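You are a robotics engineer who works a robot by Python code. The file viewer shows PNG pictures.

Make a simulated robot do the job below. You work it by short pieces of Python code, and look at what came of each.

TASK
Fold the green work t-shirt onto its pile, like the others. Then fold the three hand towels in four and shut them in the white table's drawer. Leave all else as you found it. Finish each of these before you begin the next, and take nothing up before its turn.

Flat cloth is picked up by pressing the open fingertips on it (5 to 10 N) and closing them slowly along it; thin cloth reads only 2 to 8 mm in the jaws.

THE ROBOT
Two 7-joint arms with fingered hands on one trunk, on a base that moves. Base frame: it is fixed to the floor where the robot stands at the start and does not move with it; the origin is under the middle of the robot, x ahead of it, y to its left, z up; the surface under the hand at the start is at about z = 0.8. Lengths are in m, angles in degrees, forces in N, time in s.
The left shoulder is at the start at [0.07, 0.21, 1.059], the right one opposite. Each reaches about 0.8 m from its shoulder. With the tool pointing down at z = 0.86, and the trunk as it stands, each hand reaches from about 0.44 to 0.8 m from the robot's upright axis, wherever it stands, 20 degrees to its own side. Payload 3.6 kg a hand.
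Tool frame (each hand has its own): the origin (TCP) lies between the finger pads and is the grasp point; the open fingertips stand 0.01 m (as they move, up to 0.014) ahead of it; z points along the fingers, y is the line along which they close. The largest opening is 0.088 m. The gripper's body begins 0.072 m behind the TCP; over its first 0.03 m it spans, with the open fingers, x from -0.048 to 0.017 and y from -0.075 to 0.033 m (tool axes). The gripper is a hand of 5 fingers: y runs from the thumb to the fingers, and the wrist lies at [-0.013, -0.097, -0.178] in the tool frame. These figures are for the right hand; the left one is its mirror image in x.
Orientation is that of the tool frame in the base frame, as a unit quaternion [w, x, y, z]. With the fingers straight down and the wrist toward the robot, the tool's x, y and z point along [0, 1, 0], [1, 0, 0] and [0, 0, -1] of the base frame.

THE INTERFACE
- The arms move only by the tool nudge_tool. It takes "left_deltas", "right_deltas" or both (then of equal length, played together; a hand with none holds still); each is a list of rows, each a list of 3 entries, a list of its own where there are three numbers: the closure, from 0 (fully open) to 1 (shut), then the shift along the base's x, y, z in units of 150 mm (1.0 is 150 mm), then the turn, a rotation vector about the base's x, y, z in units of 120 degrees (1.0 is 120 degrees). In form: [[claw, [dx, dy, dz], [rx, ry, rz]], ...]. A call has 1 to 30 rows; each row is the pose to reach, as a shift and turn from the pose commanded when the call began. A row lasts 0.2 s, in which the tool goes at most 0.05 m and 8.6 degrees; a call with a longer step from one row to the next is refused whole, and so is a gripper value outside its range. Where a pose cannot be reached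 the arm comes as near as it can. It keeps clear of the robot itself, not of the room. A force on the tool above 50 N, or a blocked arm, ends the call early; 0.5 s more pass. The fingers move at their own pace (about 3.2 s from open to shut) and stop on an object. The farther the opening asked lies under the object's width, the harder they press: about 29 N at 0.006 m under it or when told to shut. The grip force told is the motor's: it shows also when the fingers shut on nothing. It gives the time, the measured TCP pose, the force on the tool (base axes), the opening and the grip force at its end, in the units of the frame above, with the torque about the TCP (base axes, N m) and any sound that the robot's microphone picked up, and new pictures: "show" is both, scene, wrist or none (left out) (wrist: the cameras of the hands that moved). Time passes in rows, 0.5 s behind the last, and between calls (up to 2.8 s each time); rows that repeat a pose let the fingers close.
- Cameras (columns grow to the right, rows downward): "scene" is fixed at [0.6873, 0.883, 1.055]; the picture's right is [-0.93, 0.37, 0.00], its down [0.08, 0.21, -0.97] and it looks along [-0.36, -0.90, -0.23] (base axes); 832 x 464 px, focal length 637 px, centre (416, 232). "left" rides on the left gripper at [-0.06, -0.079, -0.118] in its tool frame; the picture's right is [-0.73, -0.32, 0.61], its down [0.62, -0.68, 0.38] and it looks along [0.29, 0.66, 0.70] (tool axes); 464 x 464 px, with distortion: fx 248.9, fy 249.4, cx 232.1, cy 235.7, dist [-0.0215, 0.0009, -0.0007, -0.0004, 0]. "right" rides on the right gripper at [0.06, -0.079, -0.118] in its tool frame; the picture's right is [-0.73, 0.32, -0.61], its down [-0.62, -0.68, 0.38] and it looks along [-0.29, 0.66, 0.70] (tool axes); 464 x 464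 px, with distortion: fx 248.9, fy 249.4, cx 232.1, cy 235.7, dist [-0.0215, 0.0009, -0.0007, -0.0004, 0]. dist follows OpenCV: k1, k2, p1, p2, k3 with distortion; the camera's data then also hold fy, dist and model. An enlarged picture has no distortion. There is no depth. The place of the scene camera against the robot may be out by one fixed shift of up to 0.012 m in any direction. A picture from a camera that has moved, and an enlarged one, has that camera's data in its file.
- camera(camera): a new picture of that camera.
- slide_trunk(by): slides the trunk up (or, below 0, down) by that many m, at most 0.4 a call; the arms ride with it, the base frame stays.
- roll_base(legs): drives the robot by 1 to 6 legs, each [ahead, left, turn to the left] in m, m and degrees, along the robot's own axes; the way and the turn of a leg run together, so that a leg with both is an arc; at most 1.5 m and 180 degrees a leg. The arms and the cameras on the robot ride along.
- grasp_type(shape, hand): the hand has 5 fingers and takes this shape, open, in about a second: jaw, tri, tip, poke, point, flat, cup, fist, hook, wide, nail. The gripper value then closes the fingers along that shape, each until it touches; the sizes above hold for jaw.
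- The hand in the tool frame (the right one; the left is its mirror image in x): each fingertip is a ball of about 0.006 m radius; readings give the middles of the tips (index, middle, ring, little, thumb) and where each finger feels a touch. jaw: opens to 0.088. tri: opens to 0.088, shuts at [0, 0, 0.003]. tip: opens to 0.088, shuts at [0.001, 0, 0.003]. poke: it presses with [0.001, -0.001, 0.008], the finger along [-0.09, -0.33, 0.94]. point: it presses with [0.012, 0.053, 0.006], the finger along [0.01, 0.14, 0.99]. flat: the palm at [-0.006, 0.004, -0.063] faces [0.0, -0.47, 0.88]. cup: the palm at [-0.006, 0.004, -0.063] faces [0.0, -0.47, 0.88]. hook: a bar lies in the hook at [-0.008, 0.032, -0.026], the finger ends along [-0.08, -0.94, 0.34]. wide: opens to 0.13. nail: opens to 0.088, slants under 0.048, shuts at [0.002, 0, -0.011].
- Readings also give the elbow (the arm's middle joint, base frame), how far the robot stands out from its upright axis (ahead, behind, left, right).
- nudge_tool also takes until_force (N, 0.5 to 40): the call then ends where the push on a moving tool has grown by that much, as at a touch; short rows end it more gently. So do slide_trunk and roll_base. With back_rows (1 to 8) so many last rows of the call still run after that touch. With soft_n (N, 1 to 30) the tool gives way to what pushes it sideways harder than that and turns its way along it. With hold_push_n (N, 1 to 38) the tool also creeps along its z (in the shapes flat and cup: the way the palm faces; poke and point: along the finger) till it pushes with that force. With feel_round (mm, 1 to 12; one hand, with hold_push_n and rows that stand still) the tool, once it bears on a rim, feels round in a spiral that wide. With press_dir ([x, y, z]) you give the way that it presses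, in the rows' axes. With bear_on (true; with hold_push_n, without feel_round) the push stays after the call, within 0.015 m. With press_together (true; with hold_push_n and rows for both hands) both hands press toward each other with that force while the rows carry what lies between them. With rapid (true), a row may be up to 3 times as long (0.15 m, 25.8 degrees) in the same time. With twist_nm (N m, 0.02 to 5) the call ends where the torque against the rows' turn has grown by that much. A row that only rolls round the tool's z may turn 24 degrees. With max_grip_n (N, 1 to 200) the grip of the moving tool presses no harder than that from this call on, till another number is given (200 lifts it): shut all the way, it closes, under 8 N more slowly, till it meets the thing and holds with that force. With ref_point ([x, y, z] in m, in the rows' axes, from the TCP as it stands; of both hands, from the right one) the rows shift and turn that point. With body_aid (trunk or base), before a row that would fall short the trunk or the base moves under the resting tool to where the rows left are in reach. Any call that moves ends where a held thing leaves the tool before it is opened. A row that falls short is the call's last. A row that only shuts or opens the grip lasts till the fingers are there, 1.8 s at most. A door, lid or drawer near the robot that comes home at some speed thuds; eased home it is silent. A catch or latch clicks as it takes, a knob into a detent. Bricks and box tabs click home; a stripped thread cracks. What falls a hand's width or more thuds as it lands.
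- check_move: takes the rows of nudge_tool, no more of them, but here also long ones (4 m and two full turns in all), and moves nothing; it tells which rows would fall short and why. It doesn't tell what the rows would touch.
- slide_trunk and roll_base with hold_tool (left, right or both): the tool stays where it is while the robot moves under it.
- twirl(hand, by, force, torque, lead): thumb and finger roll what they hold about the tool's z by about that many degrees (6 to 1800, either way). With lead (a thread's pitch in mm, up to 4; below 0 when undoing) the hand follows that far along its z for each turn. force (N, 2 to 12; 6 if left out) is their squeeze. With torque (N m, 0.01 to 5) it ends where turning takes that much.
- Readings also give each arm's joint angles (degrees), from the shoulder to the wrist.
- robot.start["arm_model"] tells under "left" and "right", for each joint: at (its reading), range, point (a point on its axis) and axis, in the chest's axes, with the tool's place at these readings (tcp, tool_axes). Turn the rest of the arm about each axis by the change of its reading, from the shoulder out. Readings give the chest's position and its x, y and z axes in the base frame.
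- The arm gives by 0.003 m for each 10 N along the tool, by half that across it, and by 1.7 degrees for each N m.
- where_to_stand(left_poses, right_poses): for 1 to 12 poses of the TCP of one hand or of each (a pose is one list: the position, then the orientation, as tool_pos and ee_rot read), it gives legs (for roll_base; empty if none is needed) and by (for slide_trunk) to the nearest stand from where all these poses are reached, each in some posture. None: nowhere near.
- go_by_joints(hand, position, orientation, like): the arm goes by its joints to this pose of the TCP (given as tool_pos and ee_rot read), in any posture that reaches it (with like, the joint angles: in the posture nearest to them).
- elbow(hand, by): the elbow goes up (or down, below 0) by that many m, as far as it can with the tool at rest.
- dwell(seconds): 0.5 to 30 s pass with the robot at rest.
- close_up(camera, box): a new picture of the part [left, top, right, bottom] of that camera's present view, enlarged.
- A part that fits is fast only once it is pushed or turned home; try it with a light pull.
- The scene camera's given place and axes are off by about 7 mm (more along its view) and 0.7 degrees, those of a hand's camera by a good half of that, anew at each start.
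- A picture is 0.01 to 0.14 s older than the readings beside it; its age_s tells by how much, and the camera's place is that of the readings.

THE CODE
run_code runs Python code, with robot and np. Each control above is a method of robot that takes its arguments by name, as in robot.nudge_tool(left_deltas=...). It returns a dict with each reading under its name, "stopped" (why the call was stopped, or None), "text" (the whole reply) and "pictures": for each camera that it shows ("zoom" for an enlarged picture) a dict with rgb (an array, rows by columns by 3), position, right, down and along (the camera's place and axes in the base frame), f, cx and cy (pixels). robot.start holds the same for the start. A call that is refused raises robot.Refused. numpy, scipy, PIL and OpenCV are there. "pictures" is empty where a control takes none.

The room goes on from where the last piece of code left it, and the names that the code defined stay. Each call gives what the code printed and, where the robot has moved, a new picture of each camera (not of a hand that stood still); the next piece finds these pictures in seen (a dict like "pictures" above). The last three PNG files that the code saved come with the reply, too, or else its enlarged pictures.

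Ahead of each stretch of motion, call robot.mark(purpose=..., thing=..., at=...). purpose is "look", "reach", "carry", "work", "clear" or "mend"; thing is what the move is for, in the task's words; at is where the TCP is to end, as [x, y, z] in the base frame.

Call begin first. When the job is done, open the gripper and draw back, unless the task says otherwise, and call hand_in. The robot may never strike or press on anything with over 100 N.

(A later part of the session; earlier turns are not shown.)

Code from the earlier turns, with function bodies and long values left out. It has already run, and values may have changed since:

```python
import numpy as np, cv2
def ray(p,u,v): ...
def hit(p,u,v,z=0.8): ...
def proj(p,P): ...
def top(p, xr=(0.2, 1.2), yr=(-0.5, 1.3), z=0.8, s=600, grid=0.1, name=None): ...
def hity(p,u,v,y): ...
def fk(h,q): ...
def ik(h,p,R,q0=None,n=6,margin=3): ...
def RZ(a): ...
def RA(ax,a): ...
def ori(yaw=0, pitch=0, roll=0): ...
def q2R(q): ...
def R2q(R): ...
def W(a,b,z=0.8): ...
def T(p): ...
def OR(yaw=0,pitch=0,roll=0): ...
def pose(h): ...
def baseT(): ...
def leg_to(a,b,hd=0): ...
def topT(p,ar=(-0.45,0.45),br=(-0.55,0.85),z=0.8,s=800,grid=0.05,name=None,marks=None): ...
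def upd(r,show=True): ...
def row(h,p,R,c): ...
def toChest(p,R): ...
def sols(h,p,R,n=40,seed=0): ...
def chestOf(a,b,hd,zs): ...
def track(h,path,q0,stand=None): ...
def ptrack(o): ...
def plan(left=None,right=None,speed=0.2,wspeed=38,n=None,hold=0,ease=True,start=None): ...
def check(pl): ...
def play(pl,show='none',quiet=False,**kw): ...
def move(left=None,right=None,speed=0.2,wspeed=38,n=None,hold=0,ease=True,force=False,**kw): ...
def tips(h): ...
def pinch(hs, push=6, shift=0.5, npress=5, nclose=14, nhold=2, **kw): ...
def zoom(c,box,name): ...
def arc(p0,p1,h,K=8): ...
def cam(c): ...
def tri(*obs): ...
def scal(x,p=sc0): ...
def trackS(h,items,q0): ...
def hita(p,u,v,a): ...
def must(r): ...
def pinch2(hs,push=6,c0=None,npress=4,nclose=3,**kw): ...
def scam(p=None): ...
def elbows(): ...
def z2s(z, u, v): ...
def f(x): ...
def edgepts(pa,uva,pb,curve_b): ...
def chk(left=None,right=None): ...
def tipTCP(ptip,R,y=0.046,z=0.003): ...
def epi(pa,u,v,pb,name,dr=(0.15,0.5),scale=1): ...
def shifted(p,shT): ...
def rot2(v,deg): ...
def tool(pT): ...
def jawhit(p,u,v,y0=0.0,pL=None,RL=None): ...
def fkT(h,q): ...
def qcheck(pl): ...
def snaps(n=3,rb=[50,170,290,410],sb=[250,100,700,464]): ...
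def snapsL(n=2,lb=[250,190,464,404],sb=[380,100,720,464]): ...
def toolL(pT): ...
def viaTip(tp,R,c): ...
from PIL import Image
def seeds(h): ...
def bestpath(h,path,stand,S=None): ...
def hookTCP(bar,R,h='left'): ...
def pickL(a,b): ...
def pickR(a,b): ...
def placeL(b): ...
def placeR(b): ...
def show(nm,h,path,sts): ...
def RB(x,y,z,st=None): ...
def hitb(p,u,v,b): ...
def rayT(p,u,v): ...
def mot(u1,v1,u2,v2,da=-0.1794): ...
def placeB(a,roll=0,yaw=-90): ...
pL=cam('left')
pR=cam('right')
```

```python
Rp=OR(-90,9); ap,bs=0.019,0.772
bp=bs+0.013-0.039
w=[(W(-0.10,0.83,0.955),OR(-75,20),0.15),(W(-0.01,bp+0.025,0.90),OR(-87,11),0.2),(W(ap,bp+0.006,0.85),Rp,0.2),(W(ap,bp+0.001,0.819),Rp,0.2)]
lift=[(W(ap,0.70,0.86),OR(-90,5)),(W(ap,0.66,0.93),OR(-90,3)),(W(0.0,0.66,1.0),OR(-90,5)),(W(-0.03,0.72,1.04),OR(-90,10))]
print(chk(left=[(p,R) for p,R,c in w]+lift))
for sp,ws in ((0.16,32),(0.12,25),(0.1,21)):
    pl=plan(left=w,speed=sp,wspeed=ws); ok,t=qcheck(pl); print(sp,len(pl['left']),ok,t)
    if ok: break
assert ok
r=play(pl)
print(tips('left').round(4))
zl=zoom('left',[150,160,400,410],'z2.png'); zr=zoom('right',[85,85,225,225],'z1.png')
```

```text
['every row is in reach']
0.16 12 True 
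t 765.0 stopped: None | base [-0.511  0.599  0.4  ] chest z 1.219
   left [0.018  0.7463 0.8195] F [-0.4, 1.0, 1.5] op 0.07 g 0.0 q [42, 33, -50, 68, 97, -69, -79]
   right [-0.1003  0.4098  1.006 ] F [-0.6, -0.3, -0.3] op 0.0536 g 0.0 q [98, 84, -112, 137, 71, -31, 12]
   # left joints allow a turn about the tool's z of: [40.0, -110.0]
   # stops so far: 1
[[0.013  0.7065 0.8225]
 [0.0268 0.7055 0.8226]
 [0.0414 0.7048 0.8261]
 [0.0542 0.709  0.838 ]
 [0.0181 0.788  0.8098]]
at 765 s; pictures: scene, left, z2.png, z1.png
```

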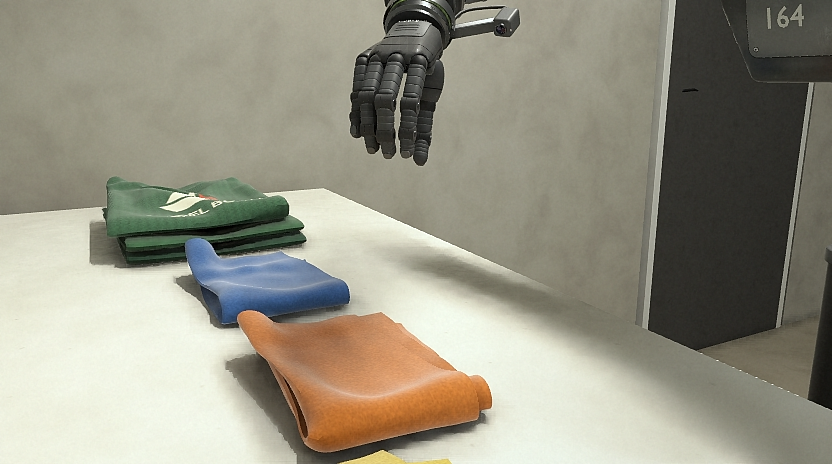

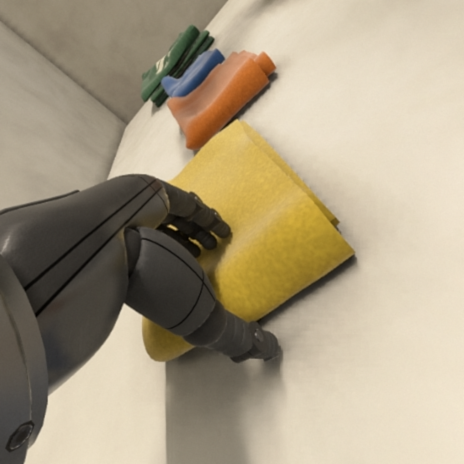

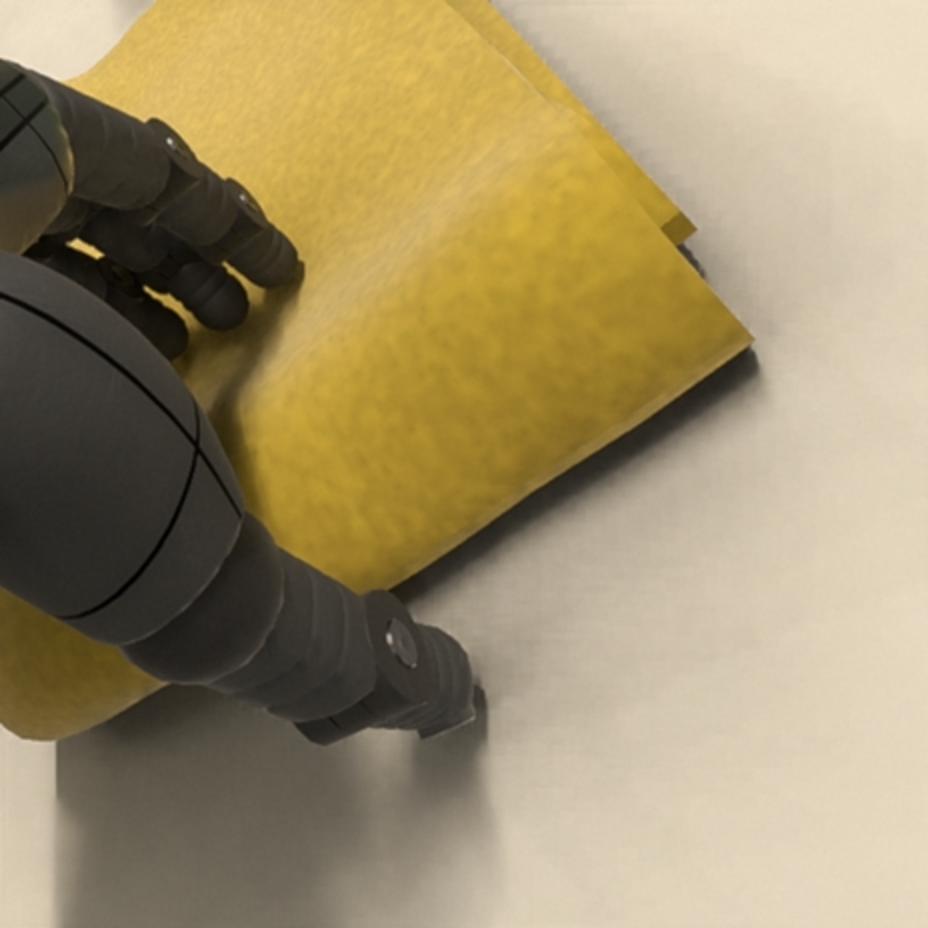

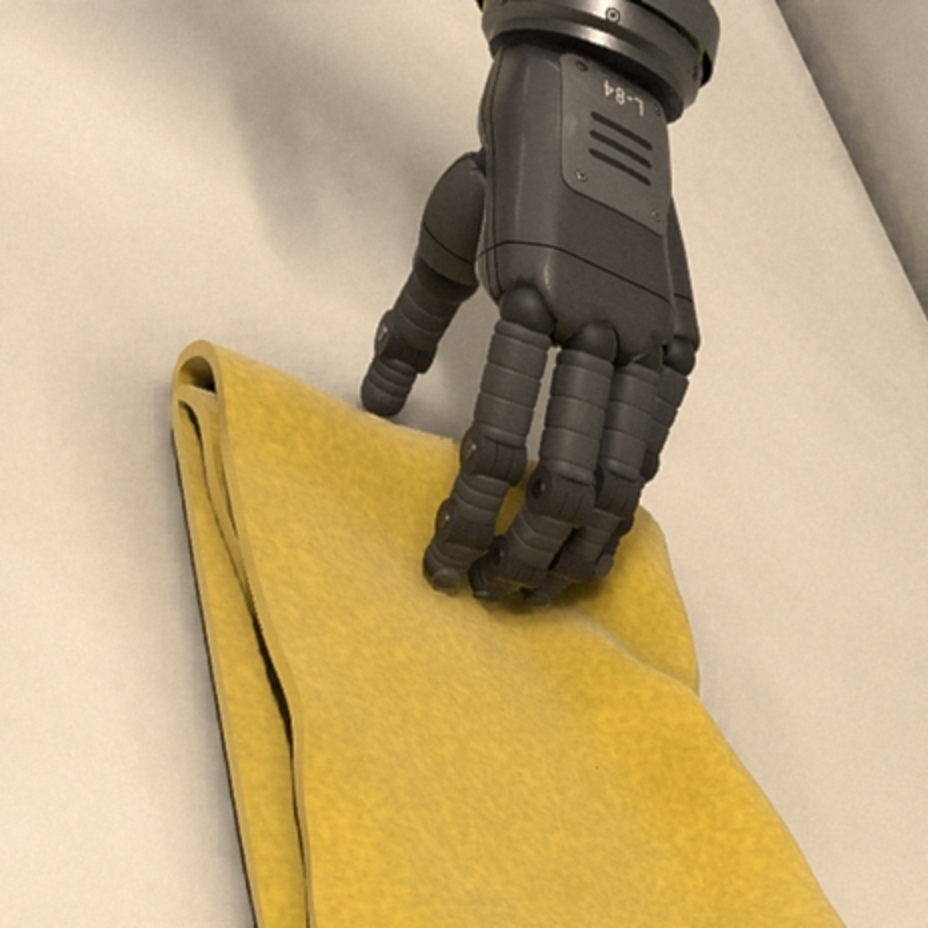

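```python
r=pinch(['left'],push=7,shift=0.42,npress=4,nclose=13,nhold=3)
print(tips('left').round(4))
zl=zoom('left',[130,130,400,400],'z2.png'); zr=zoom('right',[85,95,245,255],'z1.png')
```

```text
t 769.7 stopped: None | base [-0.511  0.599  0.4  ] chest z 1.219
   left [0.0182 0.7175 0.819 ] F [0.4, 0.8, 6.8] op 0.0124 g 29.2 q [42, 31, -51, 69, 95, -67, -76]
   right [-0.1004  0.4096  1.006 ] F [-0.2, -0.2, -0.2] op 0.0536 g 0.1 q [98, 84, -112, 137, 71, -31, 12]
   # left joints allow a turn about the tool's z of: [40.0, -110.0]
   # stops so far: 1
[[0.0167 0.7037 0.8178]
 [0.0275 0.7036 0.8181]
 [0.0409 0.707  0.8205]
 [0.0546 0.7103 0.8302]
 [0.0174 0.7242 0.8176]]
at 770 s; pictures: scene, left, z2.png, z1.png
```

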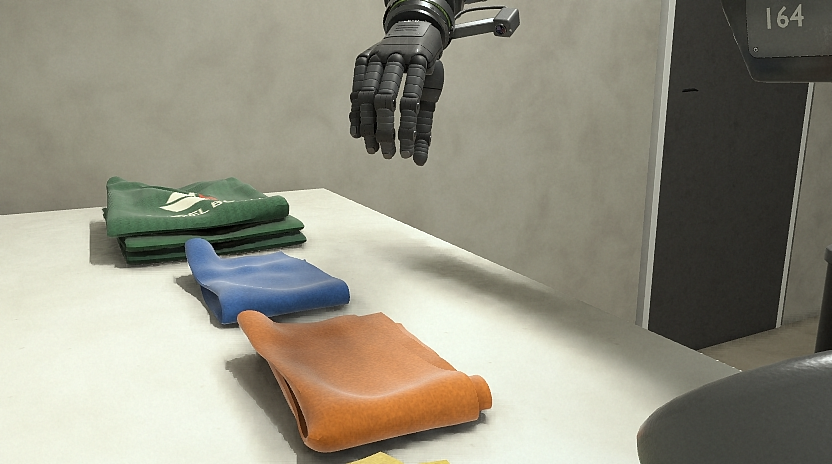

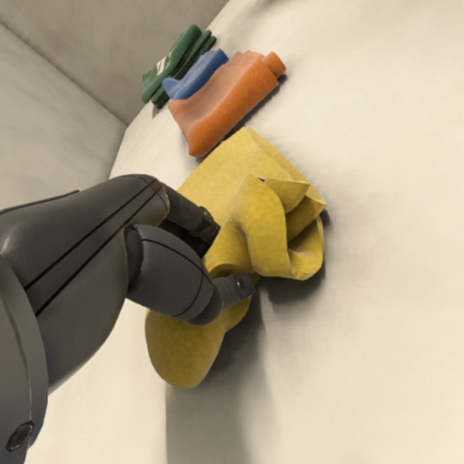

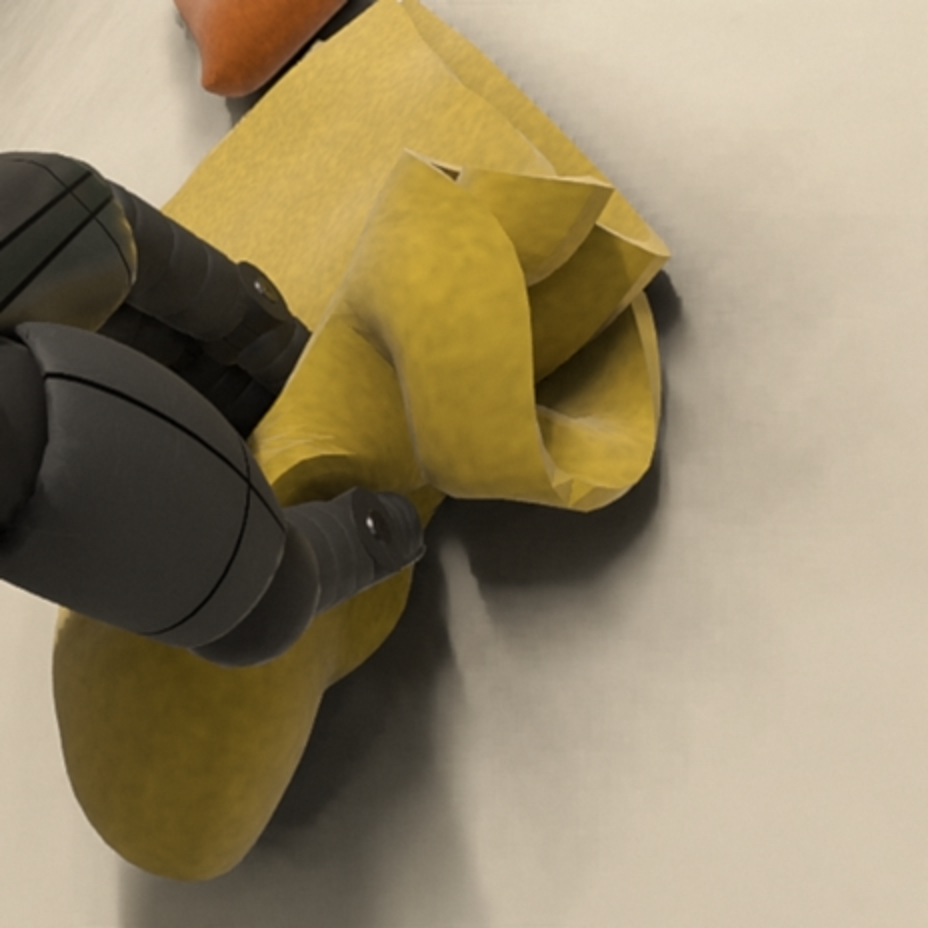

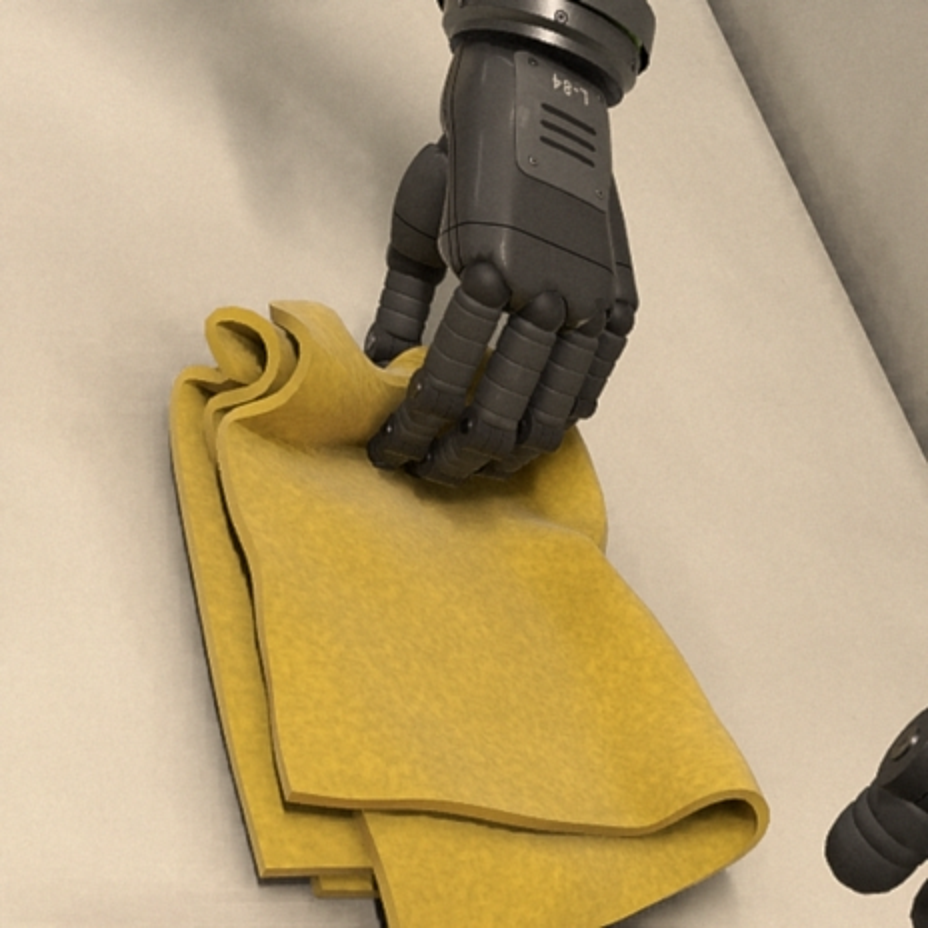

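```python
w=[(W(0.018,0.705,0.87),OR(-90,8),1.0),(W(0.012,0.685,0.95),OR(-90,8),1.0),(W(-0.01,0.71,1.035),OR(-90,10),1.0)]
robot.mark(purpose='carry',thing='folded yellow hand towel, into the drawer',at=[float(x) for x in W(-0.45,1.025,0.68)])
for sp,ws in ((0.12,30),(0.1,21)):
    pl=plan(left=w,speed=sp,wspeed=ws); ok,t=qcheck(pl); print(sp,len(pl['left']),ok,t)
    if ok: break
assert ok
r=play(pl)
pR=cam('right'); Image.fromarray(pR['rgb']).resize((928,928)).save('r.png')
zl=zoom('left',[130,130,400,400],'z2.png')
```

```text
0.12 11 True 
t 772.8 stopped: None | base [-0.511  0.599  0.4  ] chest z 1.2193
   left [-0.0105  0.711   1.033 ] F [-0.1, 0.5, -0.8] op 0.0109 g 28.7 q [65, 46, -60, 97, 108, -70, -48]
   right [-0.1002  0.4099  1.006 ] F [-0.4, -0.4, -0.6] op 0.0536 g 0.1 q [98, 84, -112, 137, 71, -31, 12]
   # left joints allow a turn about the tool's z of: [50.0, -200.0]
   # stops so far: 1
at 775 s; pictures: scene, left, r.png, z2.png
```

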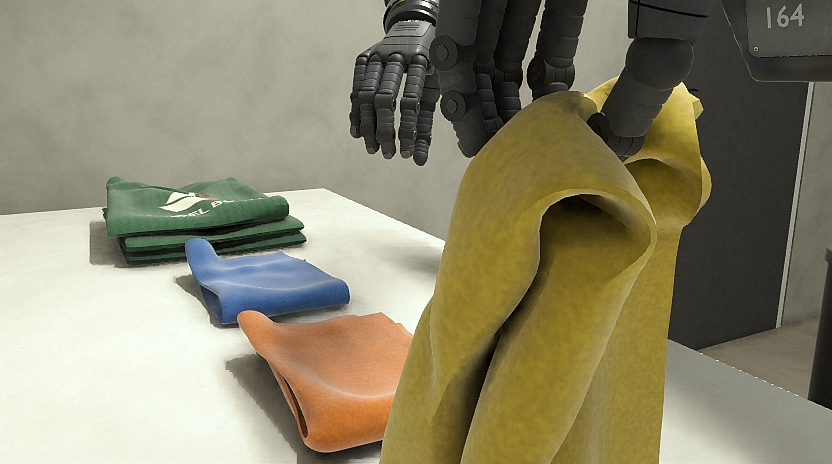

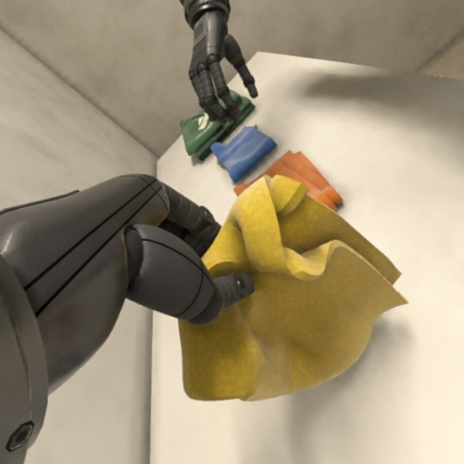

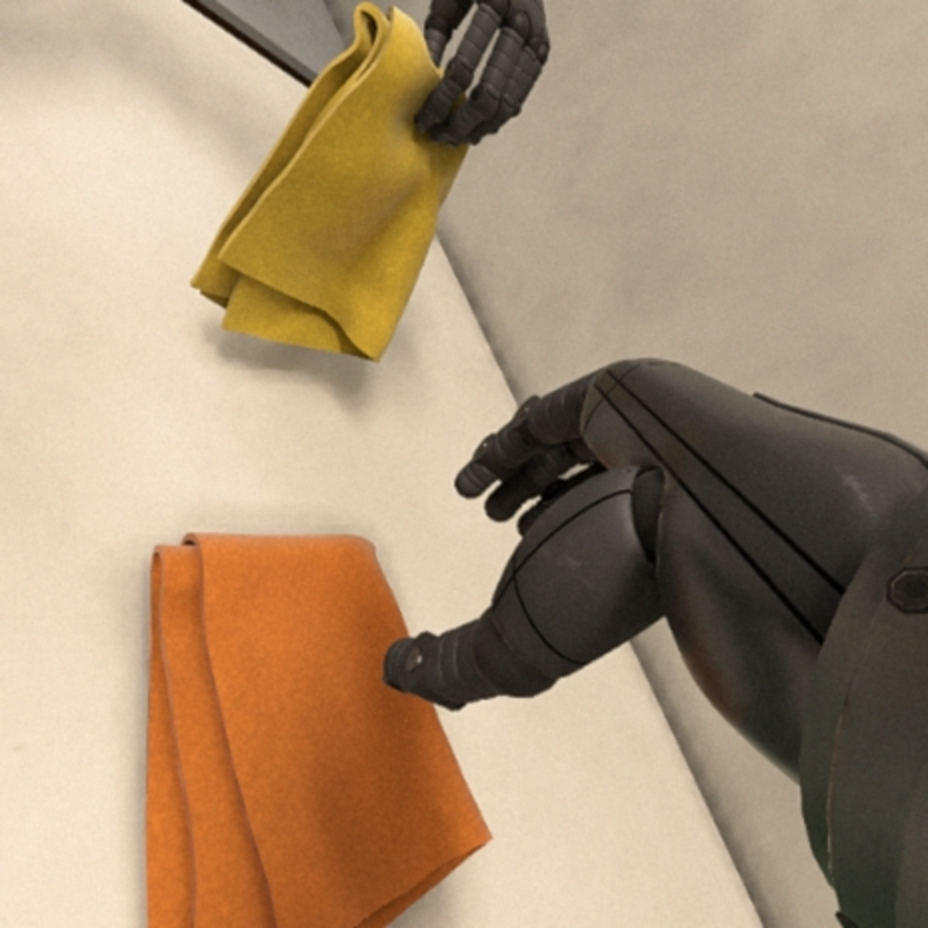

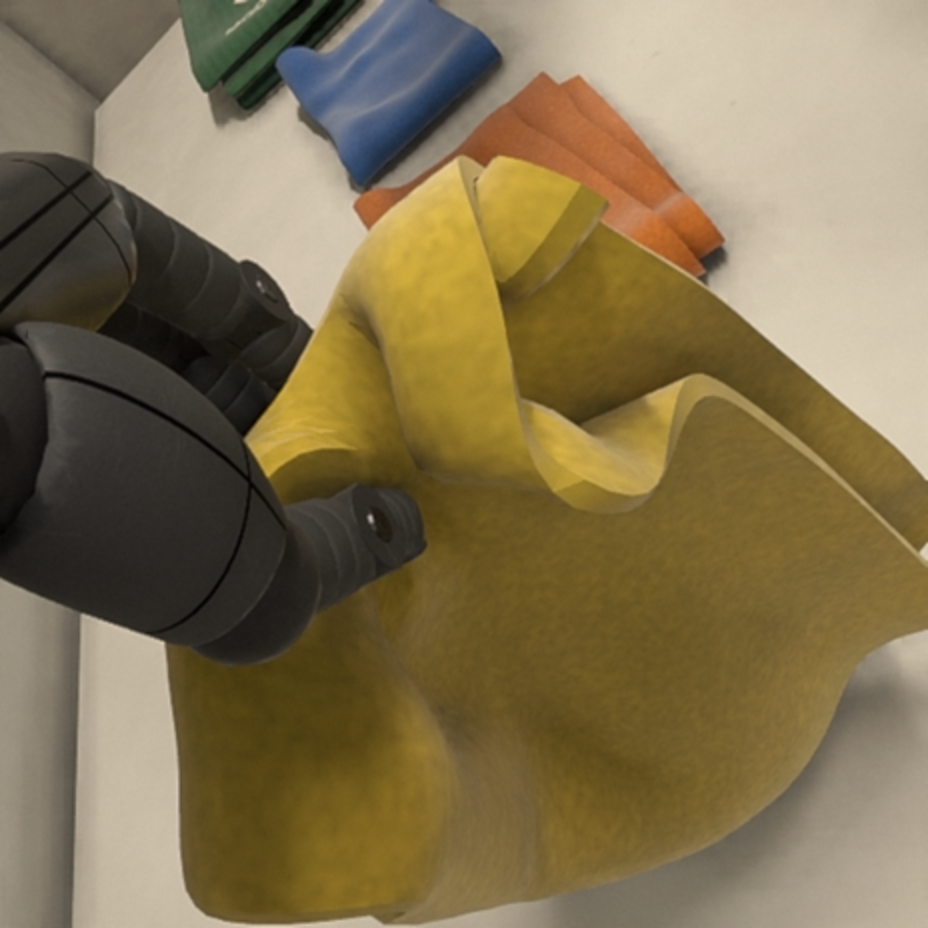

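```python
pL=cam('left'); P0=T(pose('left')[0])
for nm,l,r_ in (('layer2 near',(401,275),(193/2,285/2)),('layer1 near',(408,303),(200/2,291/2))):
    x,e=tri((pL,*l),(pR,*r_)); print(nm,x,e,(x-P0).round(3))
def hitb(p,u,v,b):
    A=T(np.array(p['position'])); d=rayT(p,u,v); return A+d*(b-A[1])/d[1]
for nm,u,v in (('far low',378,360),('l3 near',222,329),('l4 near',219,256),('top near',365,5)):
    print(nm,[(hitb(pR,u/2,v/2,b)-P0).round(3).tolist() for b in (0.65,0.68)])
zoom('right',[80,0,280,200],'z1.png')
def placeB(a,roll=0,yaw=-90): return [(W(-0.33,0.85,1.035),OR(yaw,12,0)),(W(a-0.02,0.90,0.99),OR(yaw,10,0)),(W(a-0.02,0.90,0.86),OR(yaw,5,roll)),(W(a,0.97,0.76),OR(yaw,5,roll)),(W(a,1.04,0.68),OR(yaw,5,roll))]
show('L placeB','left',placeB(-0.447,6),[(-0.84,0.72,0,1.22),(-0.88,0.74,0,1.22),(-0.86,0.74,8,1.22),(-0.82,0.70,10,1.22),(-0.86,0.78,0,1.22)])
```

```text
layer2 near [-0.096   0.6795  0.8624] [2.4, 1.8] [-0.085 -0.031 -0.171]
layer1 near [-0.0833  0.6983  0.8443] [3.0, 2.1] [-0.073 -0.013 -0.189]
far low [[0.061, -0.061, -0.163], [0.09, -0.031, -0.188]]
l3 near [[-0.066, -0.061, -0.176], [-0.051, -0.031, -0.203]]
l4 near [[-0.089, -0.061, -0.121], [-0.077, -0.031, -0.142]]
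top near [[-0.085, -0.061, 0.031], [-0.072, -0.031, 0.026]]
L placeB (-0.84, 0.72, 0, 1.22) 19.8 [ 80  51 -82  92 125 -61 -60] [  20   51  -51   64  115  -56 -116]
L placeB (-0.88, 0.74, 0, 1.22) 17.8 [ 82  42 -83  80 127 -63 -64] [  28   45  -56   56  115  -57 -115]
L placeB (-0.86, 0.74, 8, 1.22) 17.3 [ 83  32 -85  76 127 -64 -64] [  35   39  -65   54  114  -58 -115]
L placeB (-0.82, 0.7, 10, 1.22) 17.6 [ 83  39 -85  86 128 -63 -64] [  33   44  -65   57  116  -59 -119]
L placeB (-0.86, 0.78, 0, 1.22) 21.8 [ 80  41 -81  86 121 -59 -55] [  23   47  -55   68  110  -51 -107]
at 776 s; pictures: z1.png
```

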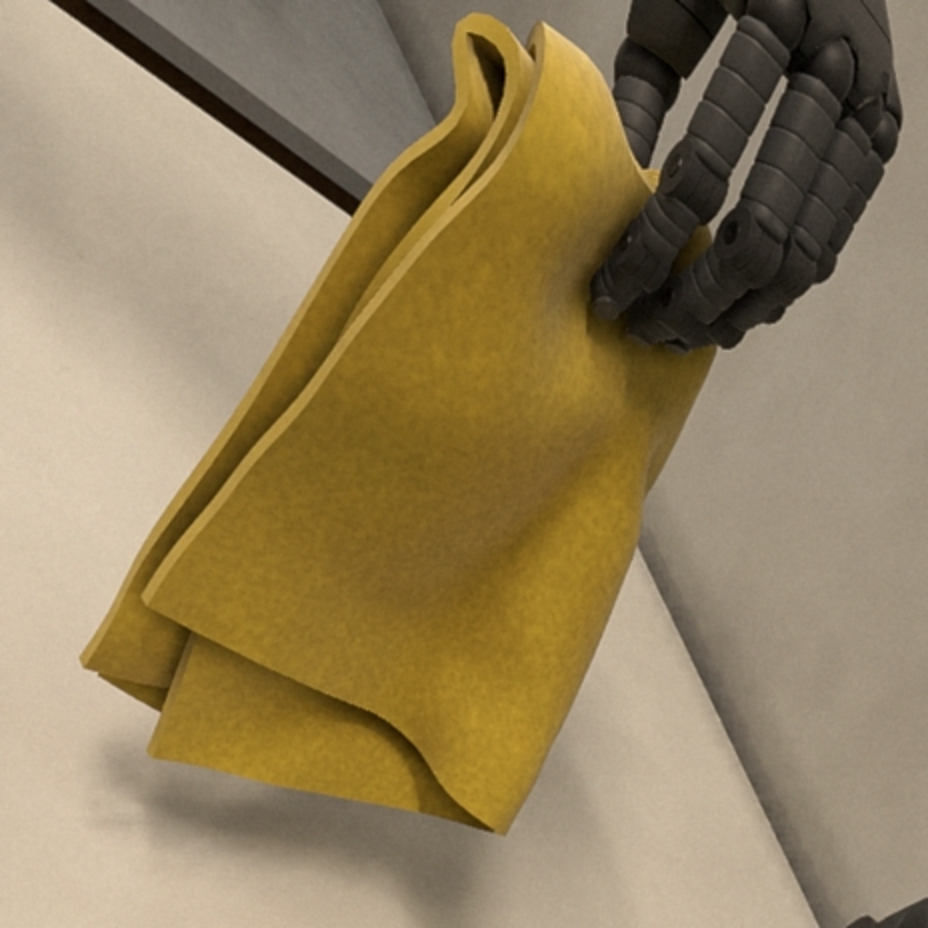

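```python
r=upd(robot.roll_base(legs=[leg_to(-0.85,0.72,0)]))
print(elbows())
pR=cam('right'); Image.fromarray(pR['rgb']).resize((928,928)).save('r.png')
```

```text
t 778.4 stopped: None | base [-0.847  0.715  0.1  ] chest z 1.2193
   left [-0.3492  0.824   1.0312] F [0.0, 0.5, -0.2] op 0.0109 g 29.1 q [65, 46, -60, 97, 108, -70, -48]
   right [-0.439   0.5238  1.0045] F [-0.6, -0.1, -0.4] op 0.0536 g 0.1 q [98, 83, -112, 136, 71, -31, 12]
   # stops so far: 1
{'left': [-0.56, 1.13, 1.13], 'right': [-0.71, 0.2, 1.22]}
at 779 s; pictures: scene, right, left, r.png
```

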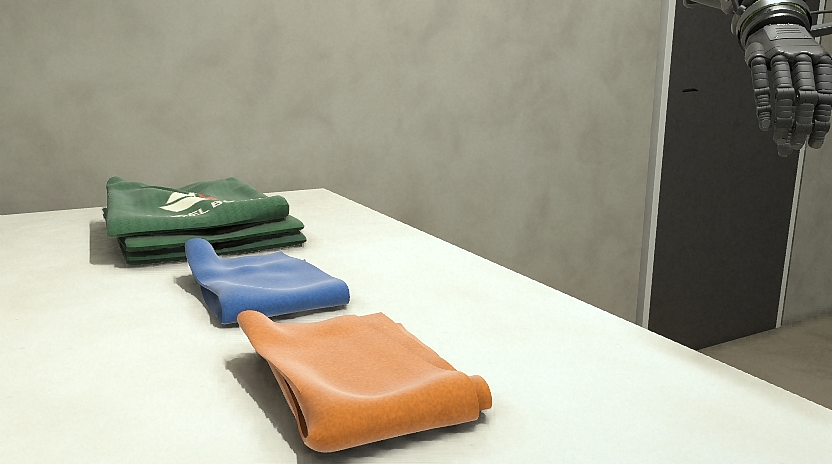

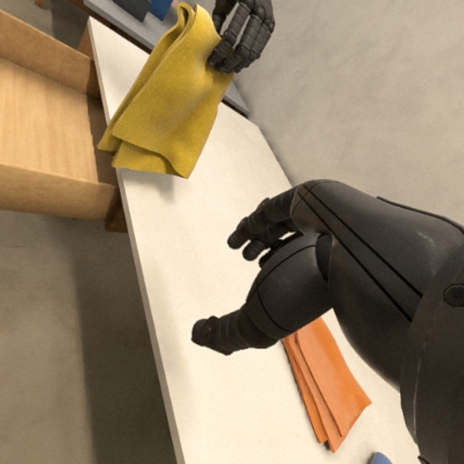

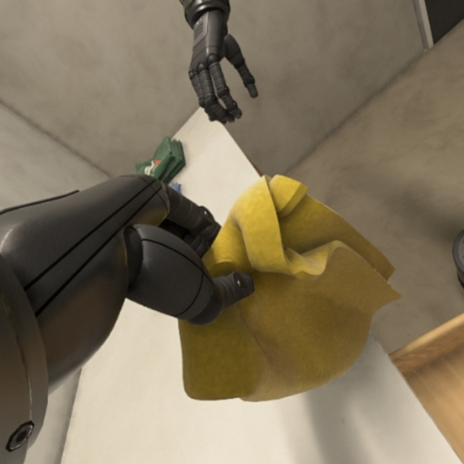

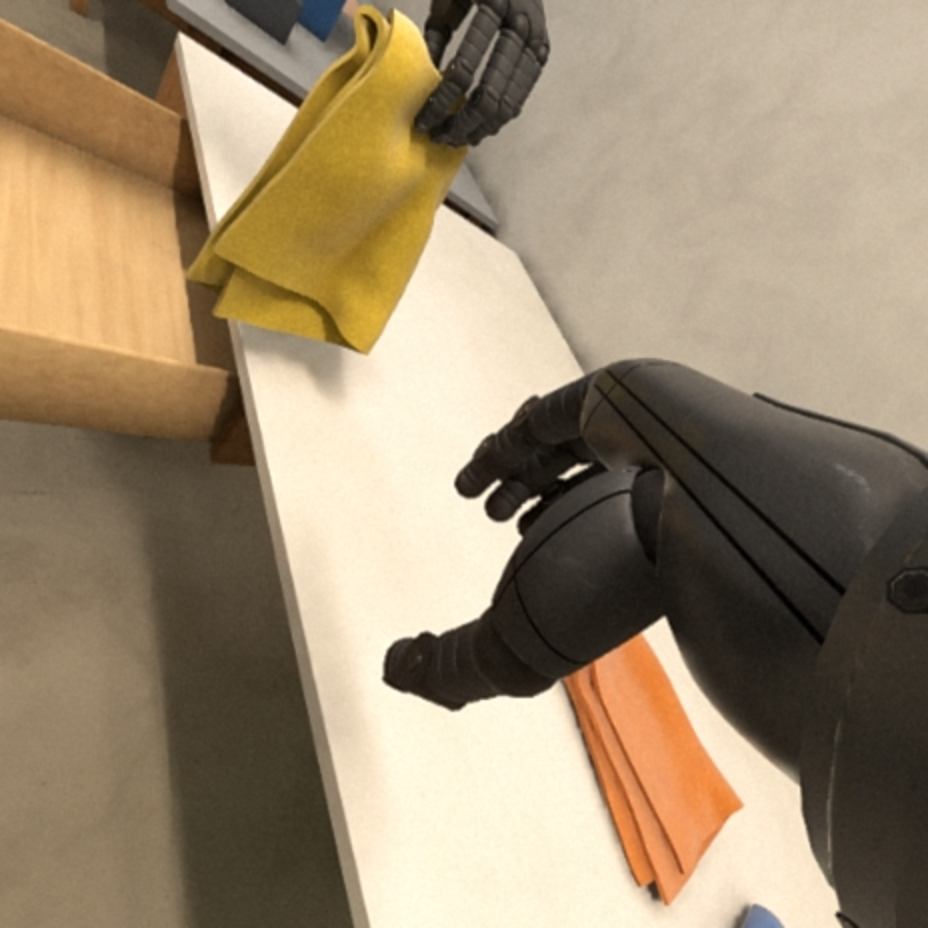

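```python
w=[(W(-0.43,0.885,1.03),OR(-90,10),1.0),(W(-0.468,0.905,0.985),OR(-90,10),1.0),(W(-0.465,0.908,0.90),OR(-90,10,2),1.0),(W(-0.458,0.918,0.845),OR(-90,10,3),1.0),(W(-0.452,0.965,0.785),OR(-90,10,4),1.0),(W(-0.447,1.015,0.725),OR(-90,10,4),1.0),(W(-0.445,1.035,0.69),OR(-90,9,4),1.0)]
for sp,ws in ((0.13,30),(0.11,25),(0.09,21)):
    pl=plan(left=w,speed=sp,wspeed=ws); ok,t=qcheck(pl); print(sp,len(pl['left']),ok,t)
    if ok: break
assert ok
r=play(pl)
pR=cam('right'); zoom('right',[0,40,160,200],'z1.png')
zl=zoom('left',[100,80,420,400],'z2.png')
```

```text
0.13 23 True 
t 787.0 stopped: None | base [-0.848  0.715  0.1  ] chest z 1.2194
   left [-0.4477  1.036   0.6913] F [-0.7, 0.5, 0.9] op 0.0109 g 28.6 q [25, 52, -58, 60, 124, -60, -120]
   right [-0.4418  0.5251  1.006 ] F [-0.3, -0.3, -0.3] op 0.0536 g 0.1 q [98, 84, -112, 137, 71, -31, 12]
   # left joints allow a turn about the tool's z of: [90.0, -100.0]
   # stops so far: 1
at 787 s; pictures: scene, left, z1.png, z2.png
```

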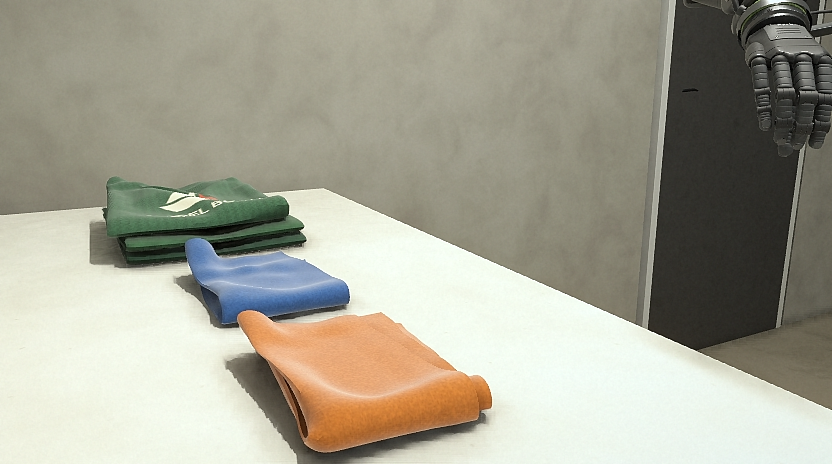

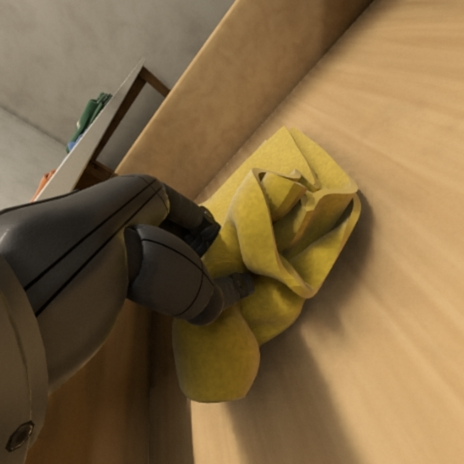

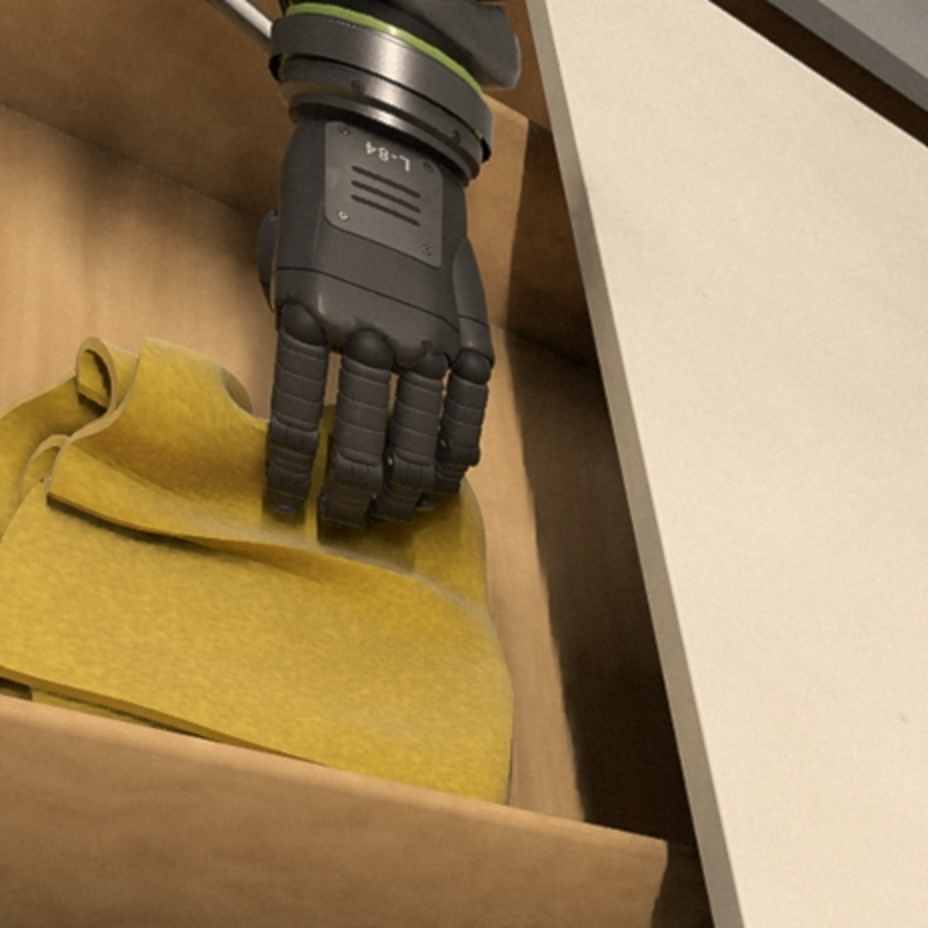

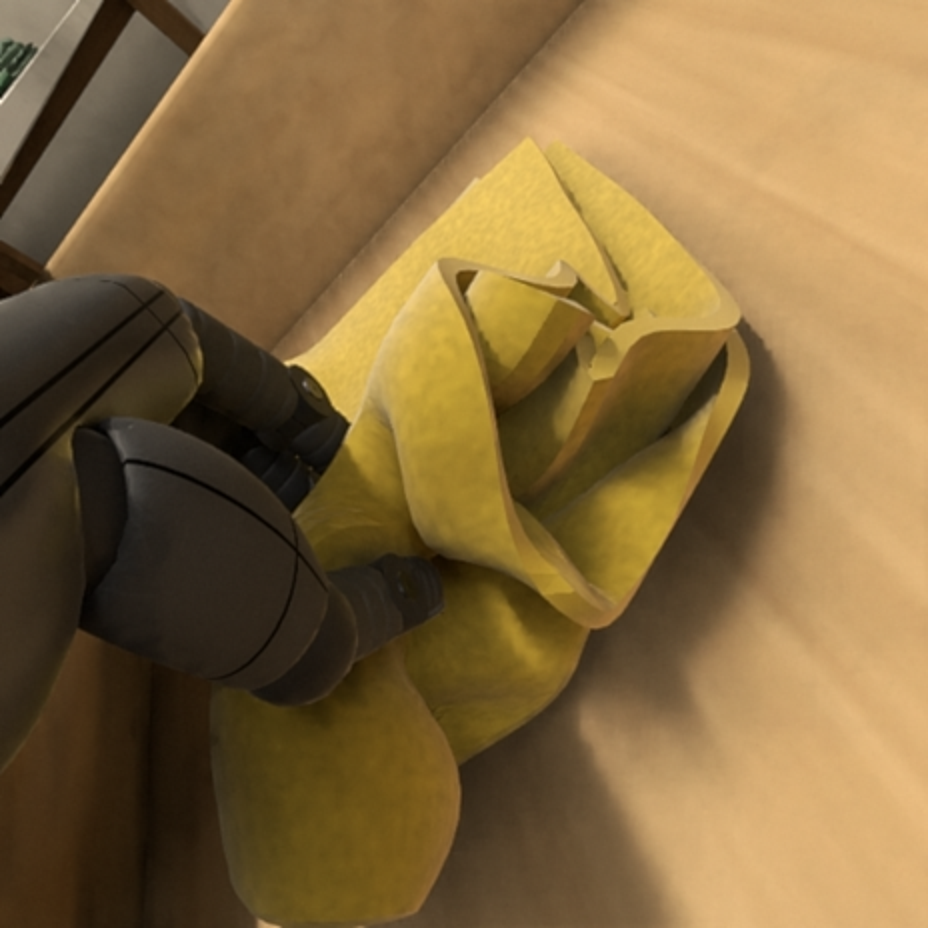

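```python
for nm,u,v,z in (('l4 corner',528,140,0.675),('l2 corner',555,143,0.665),('l3',478,180,0.668),('wall foot',450,150,0.657)):
    print(nm,T(hit(zl,u/2,v/2,z)).round(3))
pL=cam('left'); topT(pL,ar=(-0.6,-0.3),br=(0.8,1.2),z=0.67,s=2000,name='t1.png')
zoom('right',[0,70,110,180],'z1.png')
```

```text
l4 corner [-0.535  0.911  0.675]
l2 corner [-0.541  0.907  0.665]
l3 [-0.517  0.891  0.668]
wall foot [-0.517  0.83   0.657]
at 787 s; pictures: t1.png, z1.png
```

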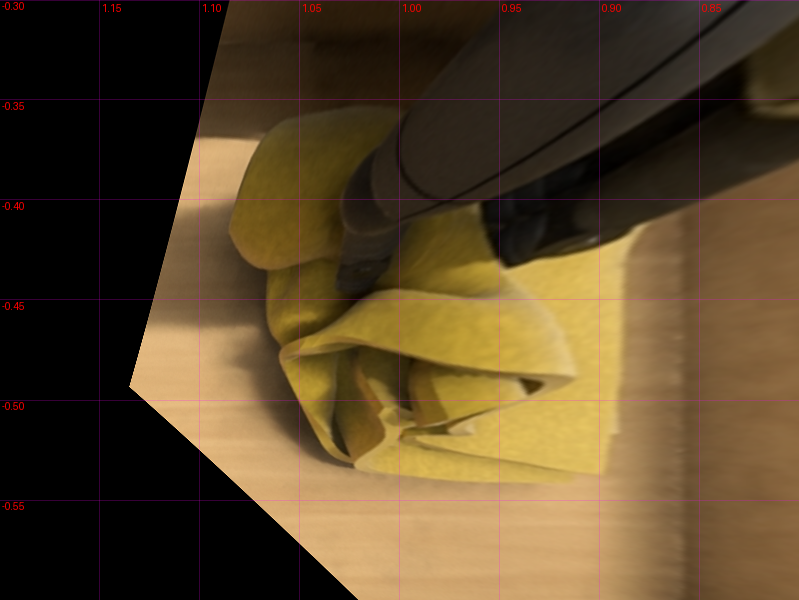

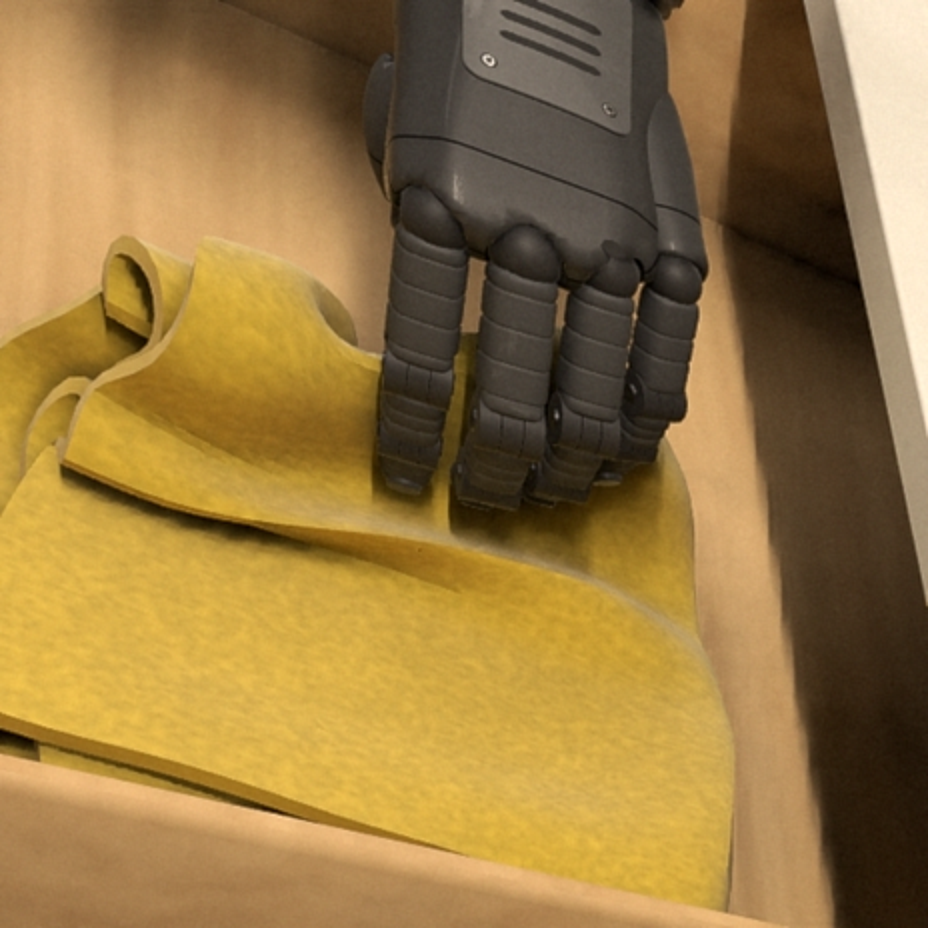

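```python
w=[(W(-0.444,1.06,0.692),OR(-90,12,4),1.0),(W(-0.442,1.075,0.68),OR(-90,14,4),1.0)]
r=move(left=w,speed=0.06)
zoom('right',[0,50,130,180],'z1.png'); zl=zoom('left',[100,80,420,400],'z2.png')
```

```text
t 788.6 stopped: None | base [-0.848  0.715  0.1  ] chest z 1.2194
   left [-0.4426  1.0754  0.68  ] F [-0.9, -1.1, 1.6] op 0.0109 g 28.7 q [30, 43, -54, 35, 127, -75, -134]
   right [-0.4421  0.5249  1.006 ] F [-0.3, -0.1, 0.1] op 0.0536 g 0.1 q [98, 84, -112, 137, 71, -31, 12]
   # left joints allow a turn about the tool's z of: [10.0, -100.0]
   # stops so far: 1
at 789 s; pictures: scene, left, z1.png, z2.png
```

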